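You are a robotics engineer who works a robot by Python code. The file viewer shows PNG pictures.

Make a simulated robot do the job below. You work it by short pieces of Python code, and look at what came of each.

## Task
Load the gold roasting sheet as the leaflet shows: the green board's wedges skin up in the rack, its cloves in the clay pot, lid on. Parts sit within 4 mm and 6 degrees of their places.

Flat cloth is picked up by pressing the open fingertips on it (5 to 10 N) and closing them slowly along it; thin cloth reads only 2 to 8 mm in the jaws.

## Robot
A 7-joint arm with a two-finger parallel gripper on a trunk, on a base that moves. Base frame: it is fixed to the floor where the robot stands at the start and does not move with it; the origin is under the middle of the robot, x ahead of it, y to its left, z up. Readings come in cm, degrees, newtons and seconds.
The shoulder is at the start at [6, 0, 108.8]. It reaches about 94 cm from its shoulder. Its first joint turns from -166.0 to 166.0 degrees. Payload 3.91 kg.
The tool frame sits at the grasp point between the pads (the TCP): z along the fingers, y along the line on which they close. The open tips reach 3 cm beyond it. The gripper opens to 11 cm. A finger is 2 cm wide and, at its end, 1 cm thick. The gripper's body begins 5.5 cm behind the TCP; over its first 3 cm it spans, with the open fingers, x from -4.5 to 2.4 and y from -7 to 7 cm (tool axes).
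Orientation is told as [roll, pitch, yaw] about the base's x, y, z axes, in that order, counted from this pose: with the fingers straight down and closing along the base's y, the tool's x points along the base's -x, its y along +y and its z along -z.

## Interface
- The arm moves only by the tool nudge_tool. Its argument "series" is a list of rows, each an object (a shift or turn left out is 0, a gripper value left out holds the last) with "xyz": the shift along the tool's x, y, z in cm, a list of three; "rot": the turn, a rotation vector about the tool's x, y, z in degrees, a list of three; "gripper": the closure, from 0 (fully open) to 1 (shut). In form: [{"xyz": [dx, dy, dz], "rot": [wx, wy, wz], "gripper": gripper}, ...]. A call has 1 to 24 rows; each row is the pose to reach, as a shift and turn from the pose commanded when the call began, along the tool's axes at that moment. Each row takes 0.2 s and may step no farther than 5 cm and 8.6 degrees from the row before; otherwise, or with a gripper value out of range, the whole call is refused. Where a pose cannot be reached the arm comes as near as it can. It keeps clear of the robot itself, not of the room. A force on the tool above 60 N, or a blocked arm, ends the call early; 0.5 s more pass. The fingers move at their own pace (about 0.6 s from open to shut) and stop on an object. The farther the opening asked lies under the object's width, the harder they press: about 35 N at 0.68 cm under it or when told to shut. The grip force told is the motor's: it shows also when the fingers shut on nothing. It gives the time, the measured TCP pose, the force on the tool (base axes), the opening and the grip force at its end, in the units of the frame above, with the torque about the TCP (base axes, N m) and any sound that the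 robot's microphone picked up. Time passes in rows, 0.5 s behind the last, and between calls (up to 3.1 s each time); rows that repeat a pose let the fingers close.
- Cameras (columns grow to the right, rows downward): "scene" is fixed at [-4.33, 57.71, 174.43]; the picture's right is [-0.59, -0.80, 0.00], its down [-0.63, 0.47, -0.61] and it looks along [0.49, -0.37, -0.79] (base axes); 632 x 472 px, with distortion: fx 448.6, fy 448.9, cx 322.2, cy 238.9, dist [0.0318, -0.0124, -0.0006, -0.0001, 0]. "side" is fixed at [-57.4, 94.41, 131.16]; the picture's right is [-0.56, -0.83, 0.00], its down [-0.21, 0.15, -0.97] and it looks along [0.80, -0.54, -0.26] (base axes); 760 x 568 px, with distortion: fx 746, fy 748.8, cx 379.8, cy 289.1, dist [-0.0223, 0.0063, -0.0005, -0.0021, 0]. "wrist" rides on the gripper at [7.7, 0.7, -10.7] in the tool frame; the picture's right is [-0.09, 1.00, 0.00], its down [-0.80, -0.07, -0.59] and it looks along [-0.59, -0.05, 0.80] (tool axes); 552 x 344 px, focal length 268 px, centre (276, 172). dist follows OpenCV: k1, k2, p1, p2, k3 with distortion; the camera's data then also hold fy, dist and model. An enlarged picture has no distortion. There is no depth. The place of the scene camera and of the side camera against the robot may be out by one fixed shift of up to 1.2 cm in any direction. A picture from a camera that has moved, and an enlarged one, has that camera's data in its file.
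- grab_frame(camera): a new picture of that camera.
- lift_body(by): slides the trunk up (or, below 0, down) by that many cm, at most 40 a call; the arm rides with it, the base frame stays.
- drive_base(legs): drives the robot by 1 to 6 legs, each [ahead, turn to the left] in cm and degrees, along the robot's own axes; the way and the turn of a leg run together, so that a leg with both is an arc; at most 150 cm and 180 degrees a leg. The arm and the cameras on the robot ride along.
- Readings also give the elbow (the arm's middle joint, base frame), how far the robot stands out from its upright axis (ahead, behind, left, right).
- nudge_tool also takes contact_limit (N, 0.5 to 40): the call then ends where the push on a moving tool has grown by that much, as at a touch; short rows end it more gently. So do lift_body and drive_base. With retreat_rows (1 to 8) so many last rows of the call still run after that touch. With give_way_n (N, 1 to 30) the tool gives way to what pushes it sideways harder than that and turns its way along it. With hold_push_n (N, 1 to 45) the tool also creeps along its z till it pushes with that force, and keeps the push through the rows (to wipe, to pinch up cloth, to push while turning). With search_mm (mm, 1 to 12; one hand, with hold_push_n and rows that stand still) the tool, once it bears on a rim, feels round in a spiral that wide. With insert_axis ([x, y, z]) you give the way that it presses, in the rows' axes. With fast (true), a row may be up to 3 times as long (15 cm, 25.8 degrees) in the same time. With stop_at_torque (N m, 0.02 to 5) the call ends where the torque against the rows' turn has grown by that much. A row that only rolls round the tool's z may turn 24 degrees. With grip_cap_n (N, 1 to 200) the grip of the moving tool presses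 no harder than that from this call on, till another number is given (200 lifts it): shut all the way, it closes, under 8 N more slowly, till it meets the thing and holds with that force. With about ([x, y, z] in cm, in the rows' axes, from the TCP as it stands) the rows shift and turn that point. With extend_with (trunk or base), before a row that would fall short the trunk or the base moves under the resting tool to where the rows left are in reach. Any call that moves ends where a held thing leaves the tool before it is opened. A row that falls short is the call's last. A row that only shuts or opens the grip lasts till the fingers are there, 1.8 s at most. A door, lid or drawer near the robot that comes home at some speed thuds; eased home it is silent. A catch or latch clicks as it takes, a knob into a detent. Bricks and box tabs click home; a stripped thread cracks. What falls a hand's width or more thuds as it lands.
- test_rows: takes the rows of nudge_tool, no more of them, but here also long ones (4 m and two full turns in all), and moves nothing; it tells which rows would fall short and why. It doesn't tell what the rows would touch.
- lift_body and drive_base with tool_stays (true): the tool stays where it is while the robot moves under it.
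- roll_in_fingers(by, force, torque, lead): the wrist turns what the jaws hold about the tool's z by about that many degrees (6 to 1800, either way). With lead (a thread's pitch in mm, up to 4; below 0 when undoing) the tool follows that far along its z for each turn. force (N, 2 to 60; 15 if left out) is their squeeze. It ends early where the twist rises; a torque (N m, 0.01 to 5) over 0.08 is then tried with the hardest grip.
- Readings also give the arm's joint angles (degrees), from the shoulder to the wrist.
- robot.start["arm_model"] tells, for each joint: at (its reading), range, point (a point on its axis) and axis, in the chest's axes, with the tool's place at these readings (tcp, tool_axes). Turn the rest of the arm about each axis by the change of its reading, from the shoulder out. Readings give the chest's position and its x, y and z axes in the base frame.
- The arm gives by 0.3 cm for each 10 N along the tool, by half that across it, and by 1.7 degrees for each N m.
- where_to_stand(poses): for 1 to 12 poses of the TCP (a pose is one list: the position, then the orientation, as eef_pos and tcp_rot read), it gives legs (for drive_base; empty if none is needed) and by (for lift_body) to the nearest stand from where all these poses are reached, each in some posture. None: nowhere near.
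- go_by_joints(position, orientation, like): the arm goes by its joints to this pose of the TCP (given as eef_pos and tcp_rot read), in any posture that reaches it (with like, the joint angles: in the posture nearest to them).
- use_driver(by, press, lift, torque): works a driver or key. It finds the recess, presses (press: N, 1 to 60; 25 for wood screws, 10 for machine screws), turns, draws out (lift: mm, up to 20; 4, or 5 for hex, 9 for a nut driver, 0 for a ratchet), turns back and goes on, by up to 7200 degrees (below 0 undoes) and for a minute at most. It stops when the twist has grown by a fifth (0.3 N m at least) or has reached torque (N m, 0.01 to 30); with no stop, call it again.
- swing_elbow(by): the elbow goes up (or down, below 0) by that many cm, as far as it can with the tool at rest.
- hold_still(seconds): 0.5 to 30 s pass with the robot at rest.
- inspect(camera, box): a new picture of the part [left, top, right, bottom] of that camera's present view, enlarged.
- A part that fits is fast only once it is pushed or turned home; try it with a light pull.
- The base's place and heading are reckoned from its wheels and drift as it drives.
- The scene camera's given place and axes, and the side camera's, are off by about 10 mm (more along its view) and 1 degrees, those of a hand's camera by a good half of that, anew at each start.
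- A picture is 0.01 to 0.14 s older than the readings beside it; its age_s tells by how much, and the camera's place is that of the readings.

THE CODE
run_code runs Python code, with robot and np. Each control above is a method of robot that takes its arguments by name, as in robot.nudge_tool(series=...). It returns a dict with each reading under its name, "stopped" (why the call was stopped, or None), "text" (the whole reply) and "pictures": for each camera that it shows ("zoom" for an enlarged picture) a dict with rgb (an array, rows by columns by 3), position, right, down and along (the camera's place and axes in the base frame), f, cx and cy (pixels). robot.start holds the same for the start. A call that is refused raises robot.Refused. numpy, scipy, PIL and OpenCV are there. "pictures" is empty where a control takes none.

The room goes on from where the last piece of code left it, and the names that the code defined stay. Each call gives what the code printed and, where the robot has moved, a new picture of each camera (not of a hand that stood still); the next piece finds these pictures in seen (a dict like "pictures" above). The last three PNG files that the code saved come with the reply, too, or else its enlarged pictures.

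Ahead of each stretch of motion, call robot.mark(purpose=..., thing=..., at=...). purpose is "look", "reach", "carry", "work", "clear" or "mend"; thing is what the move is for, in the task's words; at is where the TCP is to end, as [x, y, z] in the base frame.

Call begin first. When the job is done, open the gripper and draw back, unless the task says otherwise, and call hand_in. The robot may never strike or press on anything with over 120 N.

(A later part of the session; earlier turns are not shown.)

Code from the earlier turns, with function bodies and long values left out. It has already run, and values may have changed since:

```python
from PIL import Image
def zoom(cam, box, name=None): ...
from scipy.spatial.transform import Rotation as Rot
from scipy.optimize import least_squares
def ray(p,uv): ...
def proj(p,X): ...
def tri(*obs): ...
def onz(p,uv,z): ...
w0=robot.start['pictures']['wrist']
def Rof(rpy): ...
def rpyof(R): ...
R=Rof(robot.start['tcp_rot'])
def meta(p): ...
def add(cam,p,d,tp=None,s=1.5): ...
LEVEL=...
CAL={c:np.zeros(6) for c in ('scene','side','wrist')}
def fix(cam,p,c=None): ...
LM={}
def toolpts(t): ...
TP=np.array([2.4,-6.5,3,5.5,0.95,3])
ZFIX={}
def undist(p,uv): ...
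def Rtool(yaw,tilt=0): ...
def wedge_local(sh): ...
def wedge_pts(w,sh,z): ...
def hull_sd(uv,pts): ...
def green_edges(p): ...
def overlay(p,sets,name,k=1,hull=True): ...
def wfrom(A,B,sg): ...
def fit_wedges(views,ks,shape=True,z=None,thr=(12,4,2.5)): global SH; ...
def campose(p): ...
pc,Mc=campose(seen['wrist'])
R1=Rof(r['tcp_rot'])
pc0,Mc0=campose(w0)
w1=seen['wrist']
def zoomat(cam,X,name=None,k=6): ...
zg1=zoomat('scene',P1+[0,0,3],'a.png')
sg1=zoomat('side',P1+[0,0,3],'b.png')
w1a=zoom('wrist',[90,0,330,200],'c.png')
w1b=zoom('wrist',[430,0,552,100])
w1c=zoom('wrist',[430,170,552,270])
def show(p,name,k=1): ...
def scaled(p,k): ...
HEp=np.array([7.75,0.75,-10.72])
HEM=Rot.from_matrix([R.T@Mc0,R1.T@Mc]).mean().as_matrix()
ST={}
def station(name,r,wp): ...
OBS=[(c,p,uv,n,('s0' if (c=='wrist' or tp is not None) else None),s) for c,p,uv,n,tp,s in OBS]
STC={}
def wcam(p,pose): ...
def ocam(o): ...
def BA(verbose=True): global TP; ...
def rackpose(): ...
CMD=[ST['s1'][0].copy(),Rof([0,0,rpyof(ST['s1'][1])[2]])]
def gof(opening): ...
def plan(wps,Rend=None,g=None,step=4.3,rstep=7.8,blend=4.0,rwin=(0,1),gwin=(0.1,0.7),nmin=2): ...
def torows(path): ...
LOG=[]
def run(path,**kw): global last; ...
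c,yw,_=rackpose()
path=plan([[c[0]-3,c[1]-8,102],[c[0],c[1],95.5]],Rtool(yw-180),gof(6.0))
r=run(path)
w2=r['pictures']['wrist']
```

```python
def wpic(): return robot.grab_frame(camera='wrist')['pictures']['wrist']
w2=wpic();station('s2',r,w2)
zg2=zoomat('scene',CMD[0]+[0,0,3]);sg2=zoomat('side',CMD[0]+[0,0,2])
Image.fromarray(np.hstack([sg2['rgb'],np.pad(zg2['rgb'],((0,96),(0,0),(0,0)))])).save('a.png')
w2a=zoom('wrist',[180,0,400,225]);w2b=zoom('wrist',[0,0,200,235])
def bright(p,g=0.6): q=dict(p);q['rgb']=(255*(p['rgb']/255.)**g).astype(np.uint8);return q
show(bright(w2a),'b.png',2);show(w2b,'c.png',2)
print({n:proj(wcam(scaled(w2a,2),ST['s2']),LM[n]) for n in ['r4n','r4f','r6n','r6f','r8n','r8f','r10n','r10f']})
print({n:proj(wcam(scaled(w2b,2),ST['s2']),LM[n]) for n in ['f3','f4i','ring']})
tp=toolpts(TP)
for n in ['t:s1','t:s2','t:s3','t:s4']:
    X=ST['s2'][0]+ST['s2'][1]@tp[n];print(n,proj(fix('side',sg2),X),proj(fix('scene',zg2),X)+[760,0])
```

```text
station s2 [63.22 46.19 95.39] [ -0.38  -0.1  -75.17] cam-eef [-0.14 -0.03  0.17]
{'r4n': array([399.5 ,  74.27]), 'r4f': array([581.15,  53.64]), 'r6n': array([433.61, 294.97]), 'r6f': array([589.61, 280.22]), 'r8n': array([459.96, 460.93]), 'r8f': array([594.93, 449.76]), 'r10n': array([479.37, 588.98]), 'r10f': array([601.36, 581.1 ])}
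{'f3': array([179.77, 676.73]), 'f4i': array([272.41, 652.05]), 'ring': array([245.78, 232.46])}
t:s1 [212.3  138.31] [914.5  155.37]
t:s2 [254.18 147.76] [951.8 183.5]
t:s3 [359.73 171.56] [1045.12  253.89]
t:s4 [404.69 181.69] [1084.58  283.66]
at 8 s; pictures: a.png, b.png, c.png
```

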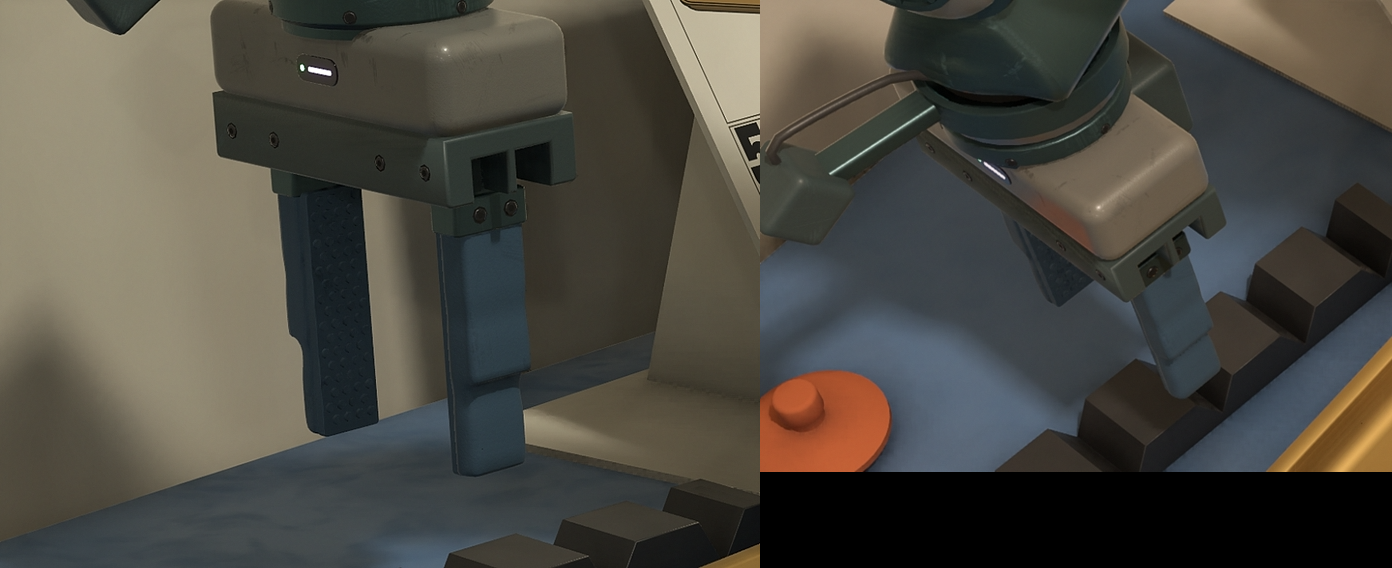

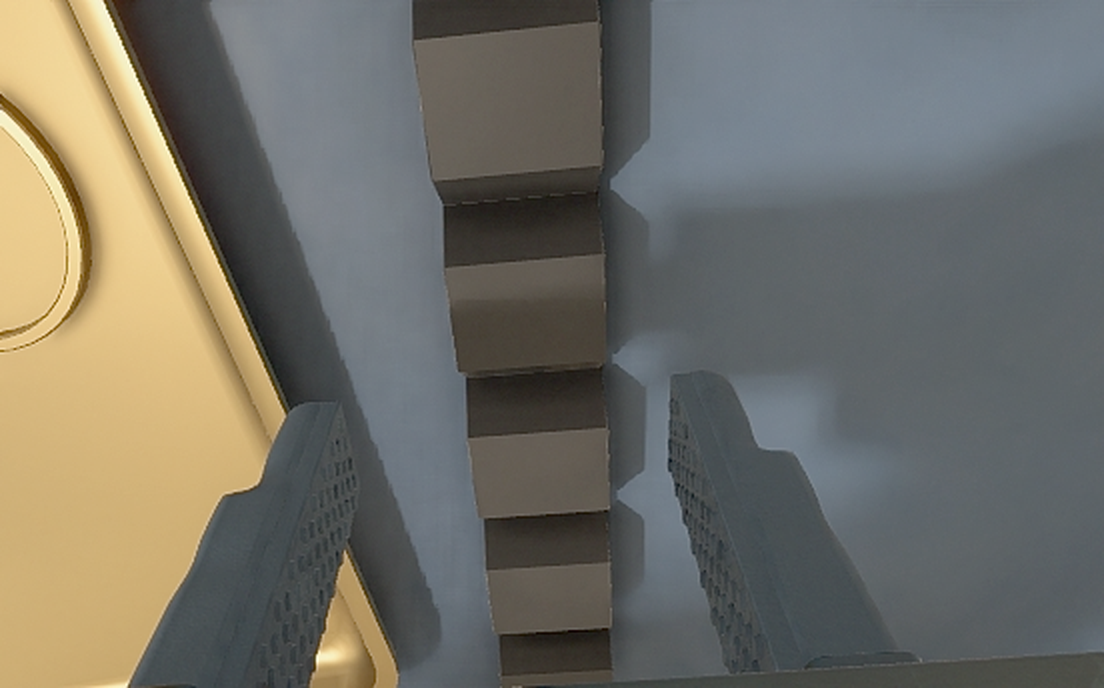

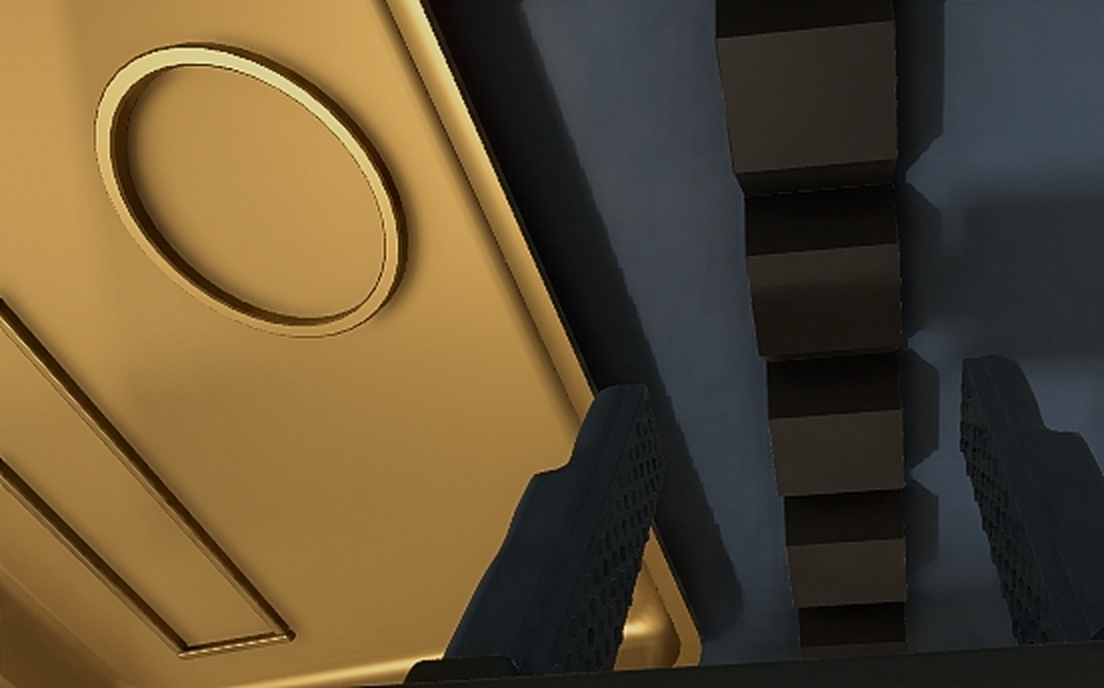

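```python
add('side',sg2,{'t:s1':(232,130),'t:s2':(274,139),'t:s3':(380,162),'t:s4':(425,172)},'s2')
add('scene',zg2,{'t:s1':(929-760,147),'t:s2':(967-760,175),'t:s3':(1061-760,245),'t:s4':(1101-760,274)},'s2',2)
add('wrist',scaled(w2a,2),{'r4n':(414,40),'r4f':(598,22),'r6n':(446,268),'r6f':(604,253),'r8n':(469,438),'r8f':(608,428),'r10n':(487,569),'r10f':(610,562)},'s2',2)
add('wrist',scaled(w2b,2),{'f3':(180,658),'f4i':(274,633)},'s2',3)
BA()
print(rackpose())
```

```text
rms 0.8245100962728156 {'scene': array([ 0.45,  0.09, -0.55, -0.15,  1.32, -0.45]), 'side': array([ 1.23,  0.83,  0.62,  0.1 , -0.33,  0.42]), 'wrist': array([-0.03, -0.11,  0.03, -0.06, -0.08,  0.07])} [ 2.26 -6.38  2.51  4.58  0.96  2.97] 
sd [0.19 0.2  0.17 0.11 0.1  0.07 0.26 0.2  0.23 0.08 0.1  0.06 0.02 0.04 0.05 0.09 0.08 0.09]
{'s0': array([-0.13,  0.03, -0.01, -0.03,  0.02, -0.02]), 's1': array([ 0.01,  0.03, -0.03,  0.03, -0.01, -0.06]), 's2': array([-0.01, -0.03,  0.04, -0.01,  0.02,  0.05])}
bF [77.6  -9.43 86.62] [0.17 0.14 0.08]
bL [69.83 12.94 86.61] [0.1  0.08 0.08]
bN [41.79  3.12 86.61] [0.09 0.09 0.08]
bR [ 49.63 -19.23  86.62] [0.1  0.12 0.08]
ct [66.81  2.95 86.76] [0.11 0.08 0.1 ]
f1 [36.78 55.63 86.66] [0.1  0.08 0.07]
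f2 [32.64 53.85 86.66] [0.1  0.09 0.07]
f3 [42.99 28.72 86.65] [0.06 0.07 0.07]
f4i [46.68 30.71 86.66] [0.06 0.06 0.07]
r0f [61.79 59.88 87.98] [0.11 0.09 0.07]
r0n [58.3  58.96 87.98] [0.11 0.09 0.07]
r10f [67.14 39.94 87.98] [0.07 0.07 0.07]
r10n [63.75 39.05 87.98] [0.06 0.06 0.07]
r13f [68.49 34.48 87.98] [0.11 0.08 0.07]
r13n [65.06 33.57 87.98] [0.11 0.08 0.07]
r2f [62.63 56.9  87.98] [0.11 0.08 0.07]
r2n [59.27 55.97 87.98] [0.11 0.08 0.07]
r4f [63.76 52.65 87.98] [0.06 0.07 0.07]
r4n [60.37 51.75 87.98] [0.06 0.07 0.07]
r6f [64.89 48.42 87.98] [0.06 0.07 0.07]
r6n [61.51 47.5  87.98] [0.06 0.07 0.07]
r8f [66.01 44.17 87.98] [0.06 0.07 0.07]
r8n [62.64 43.26 87.98] [0.06 0.06 0.07]
rb0 [58.5  58.93 85.93] [0.14 0.09 0.11]
ring [49.6  46.25 86.74] [0.13 0.08 0.11]
tR [ 51.59 -31.98  85.96] [0.16 0.18 0.13]
w1a [51.99  3.24 86.77] [0.07 0.07 0.07]
w1b [45.3  -0.21 86.77] [0.09 0.09 0.07]
w2b [47.23 -5.43 86.77] [0.11 0.11 0.07]
w3b [57.61 -3.53 86.77] [0.08 0.08 0.07]
w4b [59.45 -9.03 86.77] [0.09 0.09 0.07]
(array([63.41, 46.72, 87.98]), np.float64(104.83968450792815), np.float64(26.26849786656298))
at 8 s; pictures: none, as the robot has not moved
```

```python
c,yw,_=rackpose()
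robot.mark(purpose='reach',thing='rack',at=[float(c[0]),float(c[1]),89.75])
path=plan([[c[0],c[1],92.5],[c[0],c[1],89.75]],Rtool(yw-180),step=2.2)
path+=[(path[-1][0],path[-1][1],1.0)]
r=run(path,grip_cap_n=30)
w3=wpic();station('s3',r,w3)
w3a=zoom('wrist',[160,0,420,230]);show(bright(w3a),'b.png',2)
sg3=zoomat('side',CMD[0]+[0,0,1],'a.png')
```

```text
stop: None | pos [63.56, 46.75, 89.87] [-0.3, 0.1, -75.0] err [0.15 0.03 0.12] [0.02 0.32 0.16] | F [1.6, 1.0, 0.3] [-0.07, -0.1, 0.02] open 3.55 27.2 | q [-14.8, 46.2, 2.8, 88.8, -2.8, 45.2, 114.6] trunk [-53.3, 7.7]
["joints allow a turn about the tool's z of: [100.0, -330.0]"]
station s3 [63.45 46.75 89.81] [ -0.28  -0.01 -75.01] cam-eef [-0.21 -0.01 -0.12]
at 10 s; pictures: scene, wrist, side, b.png, a.png
```

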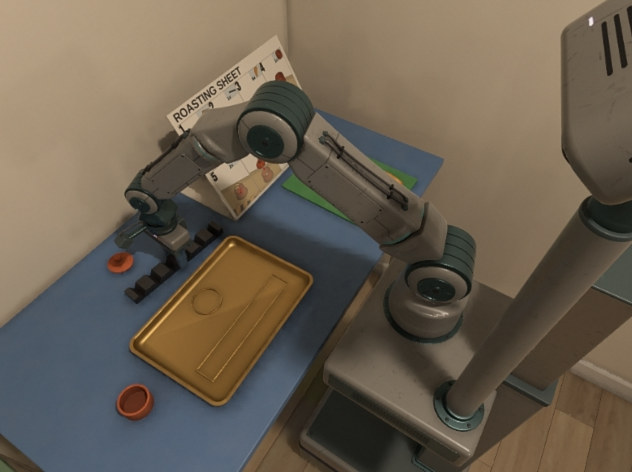

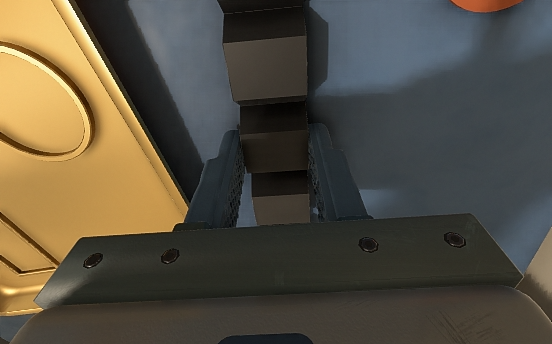

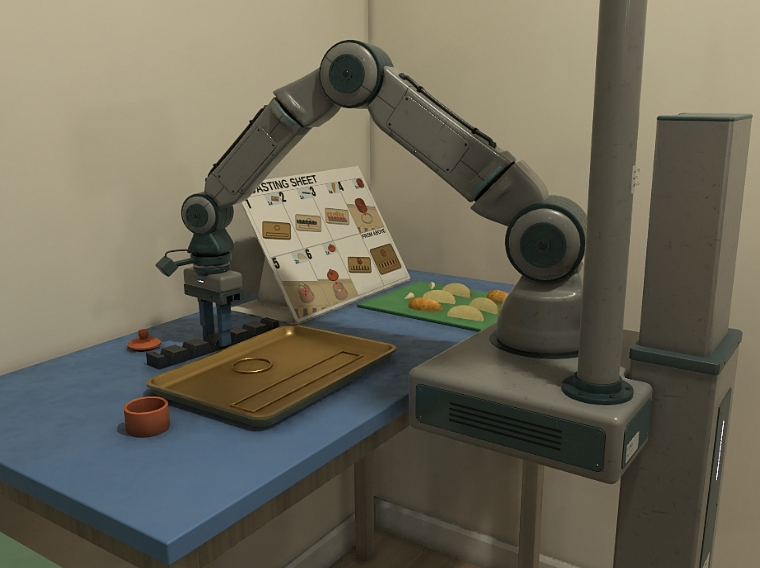

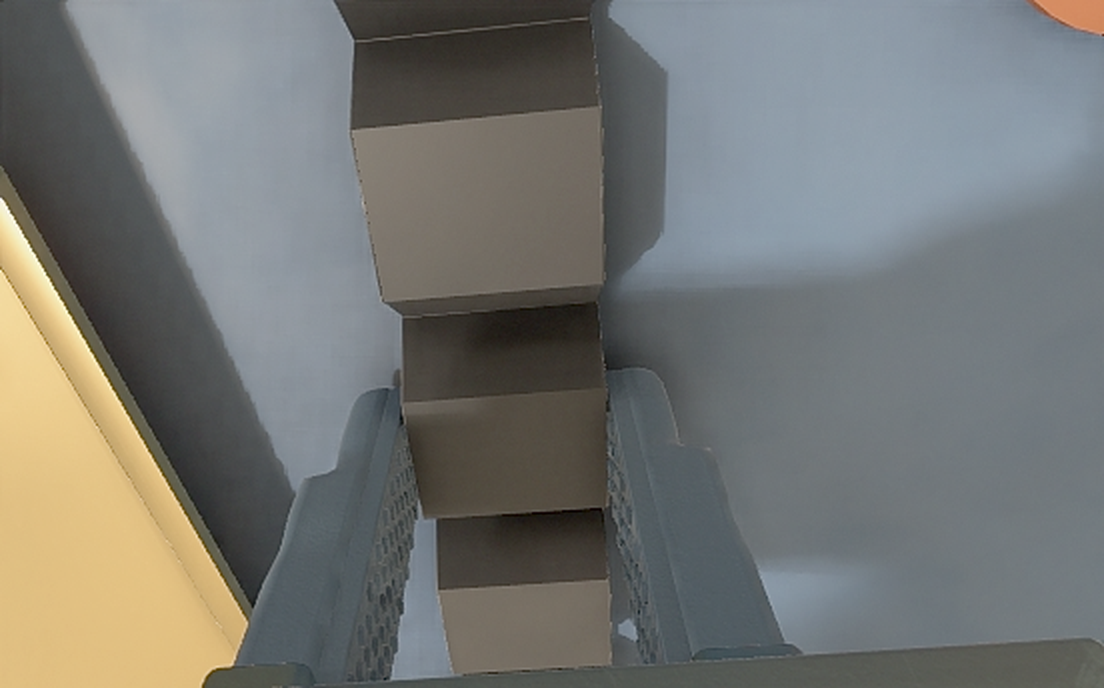

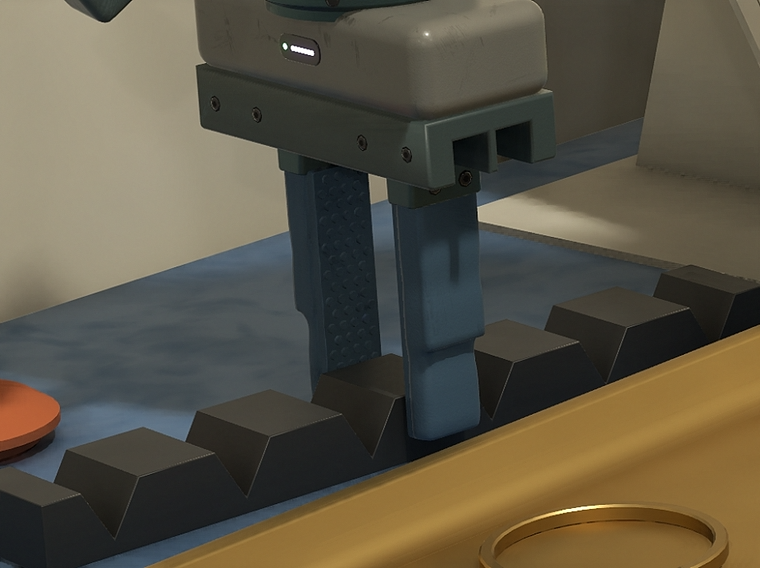

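```python
add('side',sg3,{'t:s1':(214,103),'t:s2':(256,114),'t:s3':(361,142),'t:s4':(406,154)},'s3')
add('wrist',scaled(w3a,2),{'r4n':(351,129),'r4f':(600,106),'r6n':(402,403),'r6f':(605,387),'r8n':(440,590),'r8f':(608,579)},'s3',3)
BA(['f1','f2','f3','f4i','rb0','ring'])
c,yw,Lr=rackpose();print(rackpose());print('rack in tool',STC['s3'][1].T@(c-STC['s3'][0]), rpyof(STC['s3'][1]))
fc=(LM['f1']+LM['f3'])/2;d=LM['f2']-LM['f3'];fy=np.degrees(np.arctan2(d[1],d[0]));print(fc,fy)
robot.mark(purpose='carry',thing='rack',at=[float(fc[0]),float(fc[1]),90.2])
path=plan([CMD[0]+[0,0,5.5],[fc[0],fc[1],95.0],[fc[0],fc[1],91.1]],Rtool(fy-180-0.1),step=3,blend=2.5,rwin=(0.15,0.85))
r=run(path)
w4=wpic();station('s4',r,w4)
z4a=zoomat('scene',(LM['f1']+LM['f2'])/2+[1.5,-3,0]);z4b=zoomat('scene',(LM['f3']+LM['f4i'])/2+[-1.5,3,0])
s4a=zoomat('side',(LM['f1']+LM['f2'])/2+[1,-3,1]);s4b=zoomat('side',(LM['f3']+LM['f4i'])/2+[-1,3,1]);sg4=zoomat('side',CMD[0]+[0,0,1.5])
def pair(a,b,name): Image.fromarray(np.hstack([a['rgb'],b['rgb']])).save(name)
pair(z4a,z4b,'a.png');pair(s4a,sg4,'b.png')
w4a=zoom('wrist',[160,0,420,230]);show(w4a,'c.png',2)
```

```text
rms 0.813884751881345 {'scene': array([ 0.46,  0.08, -0.55, -0.16,  1.31, -0.45]), 'side': array([ 1.21,  0.83,  0.64,  0.1 , -0.33,  0.43]), 'wrist': array([-0.04, -0.11,  0.03, -0.07, -0.05,  0.07])} [ 2.26 -6.38  2.51  4.58  0.96  2.97] 
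sd [0.19 0.2  0.15 0.1  0.1  0.07 0.24 0.2  0.2  0.08 0.1  0.05 0.02 0.04 0.05 0.09 0.08 0.09]
{'s0': array([-0.12,  0.04, -0.  , -0.02,  0.01, -0.  ]), 's1': array([ 0.01,  0.04, -0.02,  0.03, -0.01, -0.05]), 's2': array([-0.03, -0.02,  0.06, -0.02,  0.03,  0.04]), 's3': array([ 0.03, -0.02, -0.03,  0.01, -0.01,  0.  ])}
f1 [36.78 55.64 86.69] [0.09 0.07 0.07]
f2 [32.63 53.86 86.69] [0.09 0.07 0.07]
f3 [42.98 28.74 86.68] [0.06 0.06 0.07]
f4i [46.66 30.73 86.69] [0.06 0.06 0.07]
rb0 [58.48 58.94 85.97] [0.14 0.07 0.11]
ring [49.58 46.27 86.77] [0.12 0.07 0.11]
(array([63.38, 46.74, 88.02]), np.float64(104.83334055482294), np.float64(26.256415001892865))
rack in tool [ 0.03 -0.09  1.76] [ -0.27  -0.01 -75.  ]
[39.88 42.19 86.68] 112.38823841092147
stop: stopped in row 5: the held thing left the tool; the commanded pose is now the measured one | pos [57.19, 45.44, 95.18] [0.2, 0.0, -73.2] err [17.31  3.25  4.08] [ 0.07 -0.19 -5.49] | F [0.5, -0.7, 0.7] [0.01, 0.01, -0.02] open 0.56 0.0 | q [-17.8, 34.2, 2.8, 101.6, -2.4, 44.0, 115.8] trunk [-53.3, 7.7]
["joints allow a turn about the tool's z of: [110.0, -330.0]", 'stopped in row 5: the held thing left the tool; the commanded pose is now the measured one']
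station s4 [57.15 45.39 95.13] [  0.24  -0.   -73.22] cam-eef [-0.07 -0.1  -0.1 ]
at 12 s; pictures: scene, wrist, side, a.png, b.png, c.png
```

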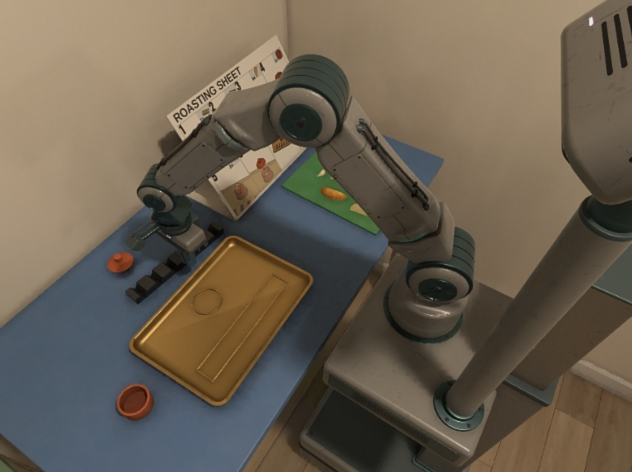

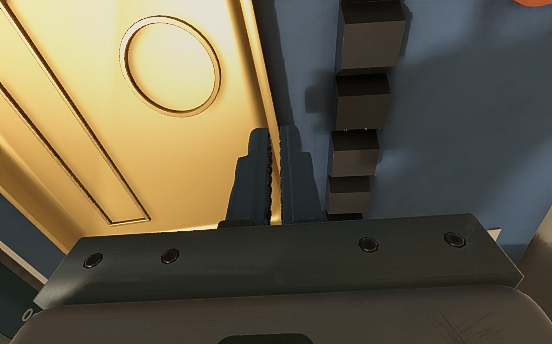

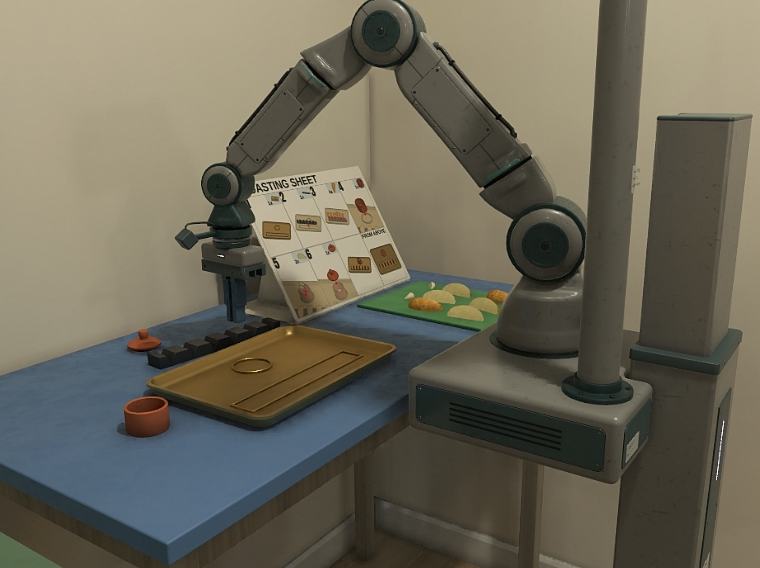

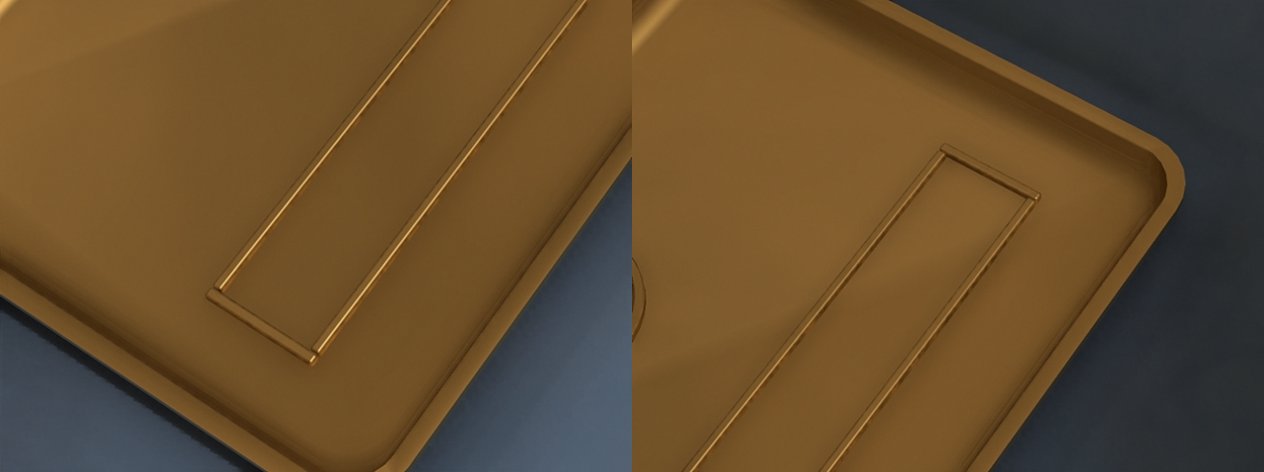

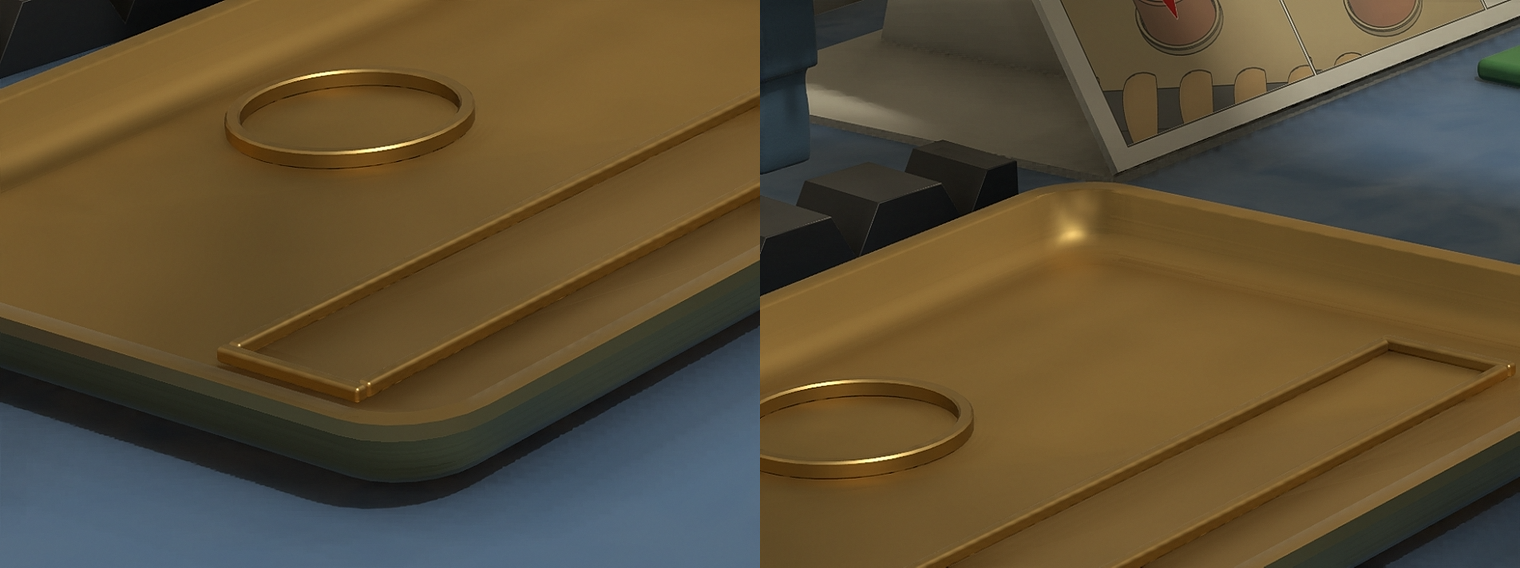

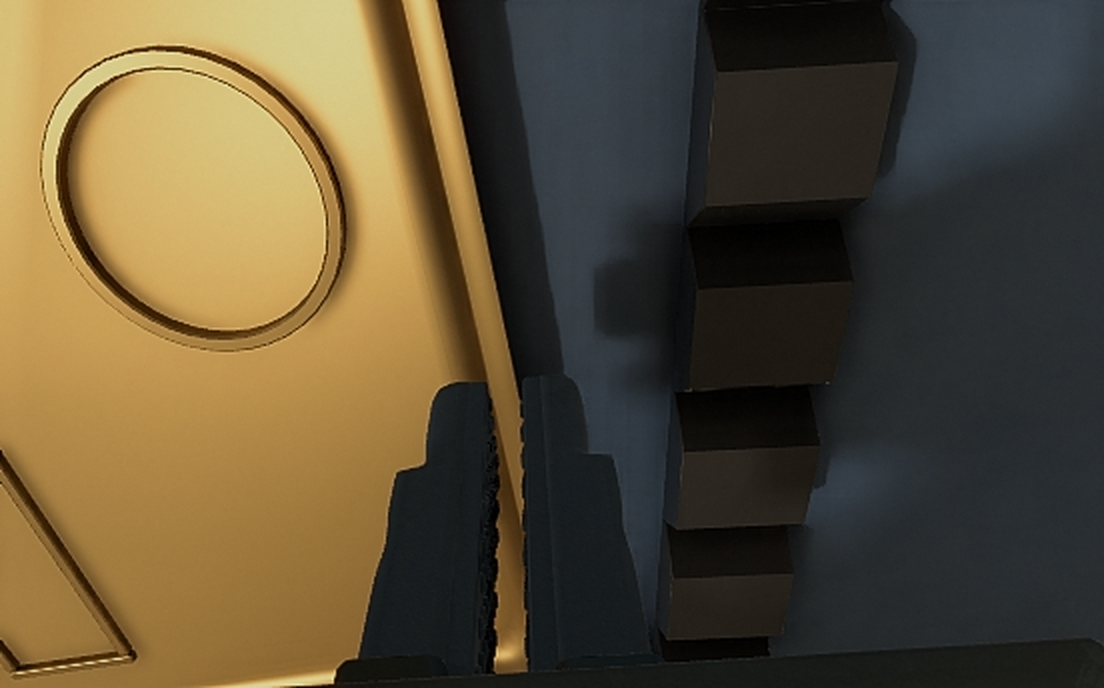

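```python
print(r['text'])
CMD[0],CMD[1]=ST['s4'][0].copy(),ST['s4'][1].copy()
q=wcam(scaled(w4a,2),ST['s4'])
new={'r4n':(715,72),'r4f':(897,61),'r6n':(694,289),'r6f':(853,281),'r8n':(681,451),'r8f':(819,445),'r10n':(671,577),'r10f':(793,572)}
A=np.array([LM[n] for n in new]);B=np.array([onz(q,uv,88.02) for uv in new.values()]);print(B-A)
def rigid2(A,B):
    a=A[:,:2]-A[:,:2].mean(0);b=B[:,:2]-B[:,:2].mean(0)
    th=np.arctan2((a[:,0]*b[:,1]-a[:,1]*b[:,0]).sum(),(a*b).sum());Rz=Rot.from_rotvec([0,0,th]).as_matrix()
    return Rz,B.mean(0)-Rz@A.mean(0),np.degrees(th)
Rz,t,th=rigid2(A,B);c2=Rz@c+t;yw2=yw+th;print(c2,yw2)
print('frame',onz(q,(118,652),86.69),LM['f4i'])
sr4=zoom('side',[120,290,290,400],'a.png')
print([onz(fix('side',sr4),uv,88.02) for uv in [(168,342)]])
```

```text
clock: 11.8
eef_pos: [57.19, 45.44, 95.18]
tcp_rot: [0.2, 0.0, -73.2]
wrist_force: [0.5, -0.7, 0.7]
wrist_torque: [0.01, 0.01, -0.02]
opening: 0.56
gripper_force: 0.0
joint angles: [-17.8, 34.2, 2.8, 101.6, -2.4, 44.0, 115.8]
elbow: [37.06, 27.23, 137.97]
joints allow a turn about the tool's z of: [110.0, -330.0]
trunk travel left (down, up): [-53.3, 7.7]
robot x, y, heading: [12.37, 9.52, 20.8]
stands out: [60.3, 25.7, 27.9, 25.8]
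chest position: [12.51, 9.64, 108.87]
chest axes: [[0.9346, 0.3558, -0.0001], [-0.3558, 0.9346, 0.0], [0.0001, 0.0001, 1.0]]
stopped in row 5: the held thing left the tool; the commanded pose is now the measured one
[[-0.32 -0.18  0.01]
 [-0.32 -0.18  0.01]
 [-0.39 -0.17  0.01]
 [-0.31 -0.2   0.  ]
 [-0.42 -0.14  0.  ]
 [-0.33 -0.16  0.  ]
 [-0.41 -0.12  0.  ]
 [-0.38 -0.12  0.  ]]
[63.03 46.58 88.02] 104.5781695213167
frame [46.64 31.01 86.69] [46.66 30.73 86.69]
[array([58.27, 59.03, 88.02])]
at 12 s; pictures: a.png
```

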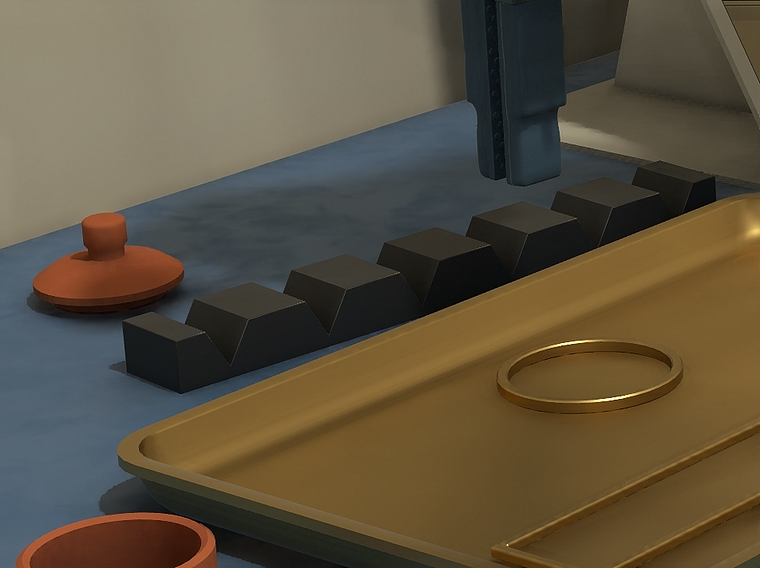

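```python
_run0=run
def run(path,**kw):
    r=_run0(path,**kw)
    if r['stopped'] and 'commanded pose is now' in r['stopped']:
        CMD[0],CMD[1]=[a.copy() for a in station('tmp',r,wpic())]
    return r
robot.mark(purpose='mend',thing='rack',at=[float(c2[0]),float(c2[1]),89.4])
path=plan([[c2[0],c2[1],94.5],[c2[0],c2[1],89.4]],Rtool(yw2-180),gof(6),step=2.0,blend=1.5,gwin=(0,1),rwin=(0,.6))
path+=[(path[-1][0],path[-1][1],None),(path[-1][0],path[-1][1],1.0)]
r=run(path,grip_cap_n=200)
w5=wpic();station('s5',r,w5);w5a=zoom('wrist',[160,0,420,230])
robot.mark(purpose='carry',thing='rack',at=[float(fc[0]),float(fc[1]),89.8])
path=plan([CMD[0]+[0,0,1.0]],step=0.3)
r=run(path)
w6=wpic();station('s6',r,w6);w6a=zoom('wrist',[160,0,420,230])
pair(bright(w5a),bright(w6a),'a.png');sr6=zoom('side',[120,290,290,400],'b.png')
```

```text
stop: None | pos [63.12, 46.83, 89.45] [0.2, 0.1, -75.7] err [0.09 0.25 0.05] [ 0.15 -0.17 -0.28] | F [0.2, 0.1, 1.1] [-0.02, -0.05, 0.0] open 3.61 35.3 | q [-16.2, 46.0, 1.2, 89.9, -1.3, 44.1, 114.4] trunk [-53.3, 7.7]
['mean force: [0.14, 0.07, 0.56]', "joints allow a turn about the tool's z of: [100.0, -330.0]"]
station s5 [63.1  46.75 89.5 ] [  0.12  -0.04 -75.61] cam-eef [-0.03 -0.15  0.09]
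stop: None | pos [63.01, 46.81, 90.29] [0.1, 0.0, -75.7] err [-0.02  0.23 -0.11] [ 0.02 -0.1  -0.28] | F [0.0, 0.0, -4.0] [0.02, 0.0, 0.02] open 3.61 35.5 | q [-16.2, 45.0, 1.2, 90.1, -1.2, 44.9, 114.3] trunk [-53.3, 7.7]
["joints allow a turn about the tool's z of: [100.0, -330.0]"]
station s6 [62.93 46.72 90.29] [ -0.01  -0.05 -75.59] cam-eef [-0.16 -0.18 -0.01]
at 16 s; pictures: scene, wrist, side, a.png, b.png
```

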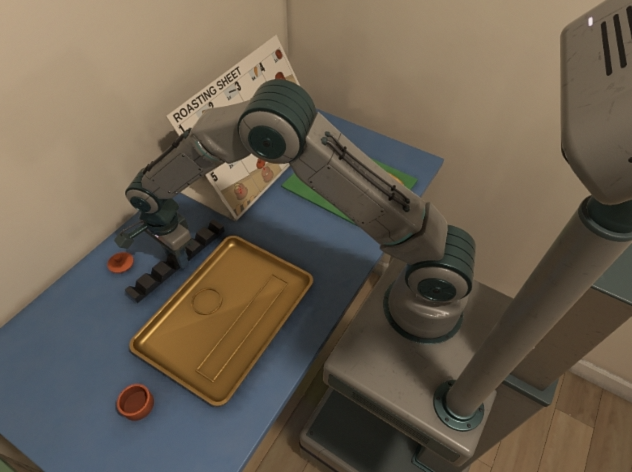

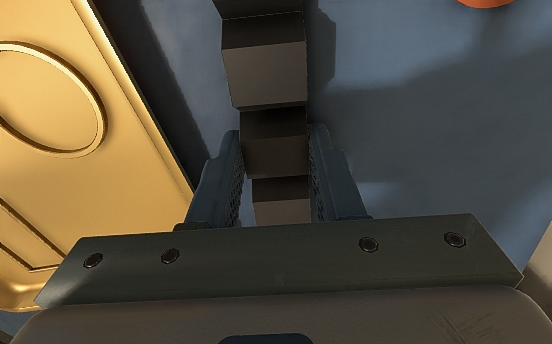

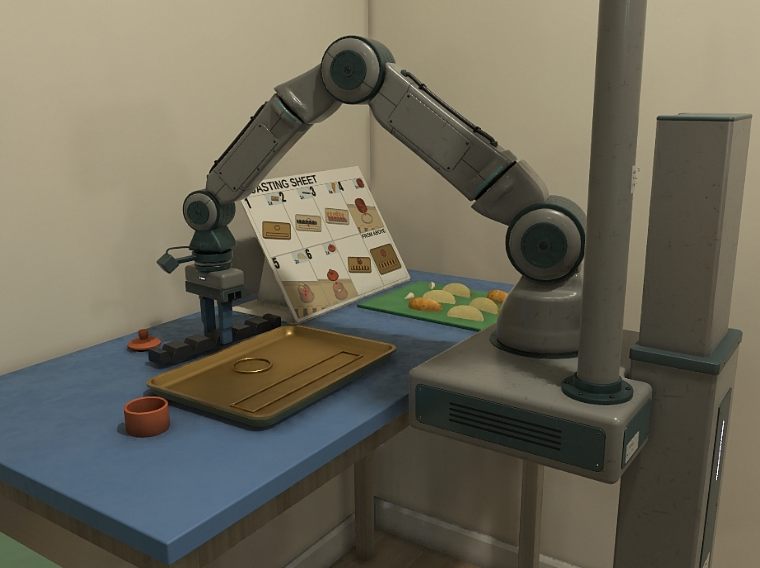

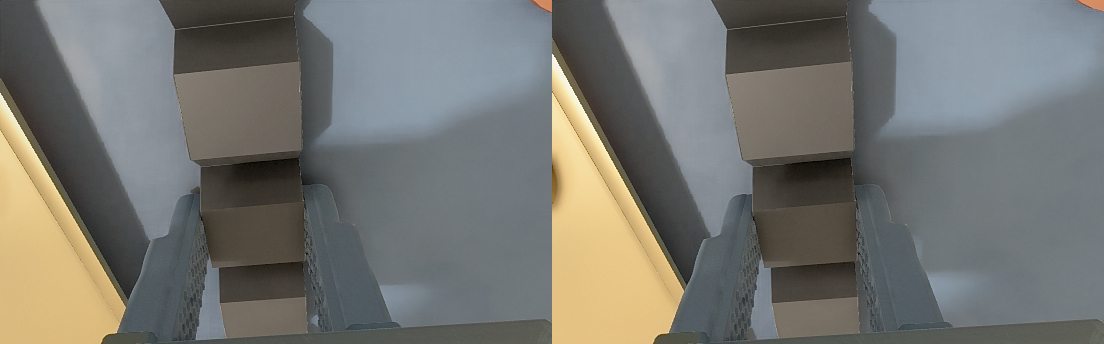

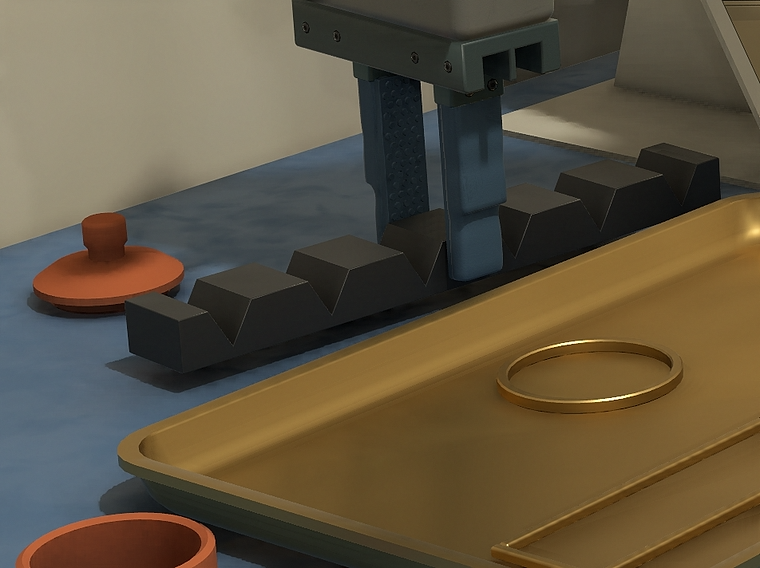

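```python
# correct my record of the commanded pose from the last free readings
CMD[0]=CMD[0]+[0,0.15,0.0];CMD[1]=Rot.from_rotvec(np.radians([0,-0.05,-0.2])).as_matrix()@CMD[1]
I3=(np.zeros(3),np.eye(3))
q=wcam(w6a,I3)
zt_=ST['s5'][0][2]-88.02
print([onz(q,uv,zt_) for uv in [(174,75),(299,61),(201,211),(304,201),(220,303),(305,297)]])
off=ST['s5'][1].T@(c2-ST['s5'][0]);print('rack in tool',off)
Rp=Rtool(fy-180);tgt=fc-Rp@np.array([off[0],0,0])
path=plan([CMD[0]+[0,0,3.6],[tgt[0],tgt[1],93.6],[tgt[0],tgt[1],90.8]],Rp,step=2.2,blend=1.8,rwin=(0.15,0.85))
r=run(path)
w7=wpic();station('s7',r,w7)
z4a=zoomat('scene',(LM['f1']+LM['f2'])/2+[1.5,-3,0]);z4b=zoomat('scene',(LM['f3']+LM['f4i'])/2+[-1.5,3,0])
s4a=zoomat('side',(LM['f1']+LM['f2'])/2+[1,-3,1]);sg7=zoomat('side',CMD[0]+[0,0,1.5])
pair(z4a,z4b,'a.png');pair(s4a,sg7,'b.png')
w7a=zoom('wrist',[160,0,420,230]);show(w7a,'c.png',2)
```

```text
[array([ 5.46, -1.78,  1.48]), array([5.5 , 1.73, 1.48]), array([ 1.06, -1.77,  1.48]), array([1.13, 1.79, 1.48]), array([-3.29, -1.73,  1.48]), array([-3.27,  1.75,  1.48])]
rack in tool [-0.15 -0.12  1.48]
stop: None | pos [40.0, 42.2, 90.88] [-0.2, -0.1, -67.4] err [ 0.18 -0.13  0.08] [-0.17  0.15  0.21] | F [0.0, -0.3, -3.8] [0.0, 0.0, 0.02] open 3.61 34.9 | q [-30.2, 25.1, 3.5, 130.4, -3.4, 24.6, 124.8] trunk [-53.3, 7.7]
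["joints allow a turn about the tool's z of: [110.0, -360.0]"]
station s7 [39.97 42.09 90.88] [ -0.17  -0.09 -67.38] cam-eef [-0.07 -0.22  0.  ]
at 19 s; pictures: scene, wrist, side, a.png, b.png, c.png
```

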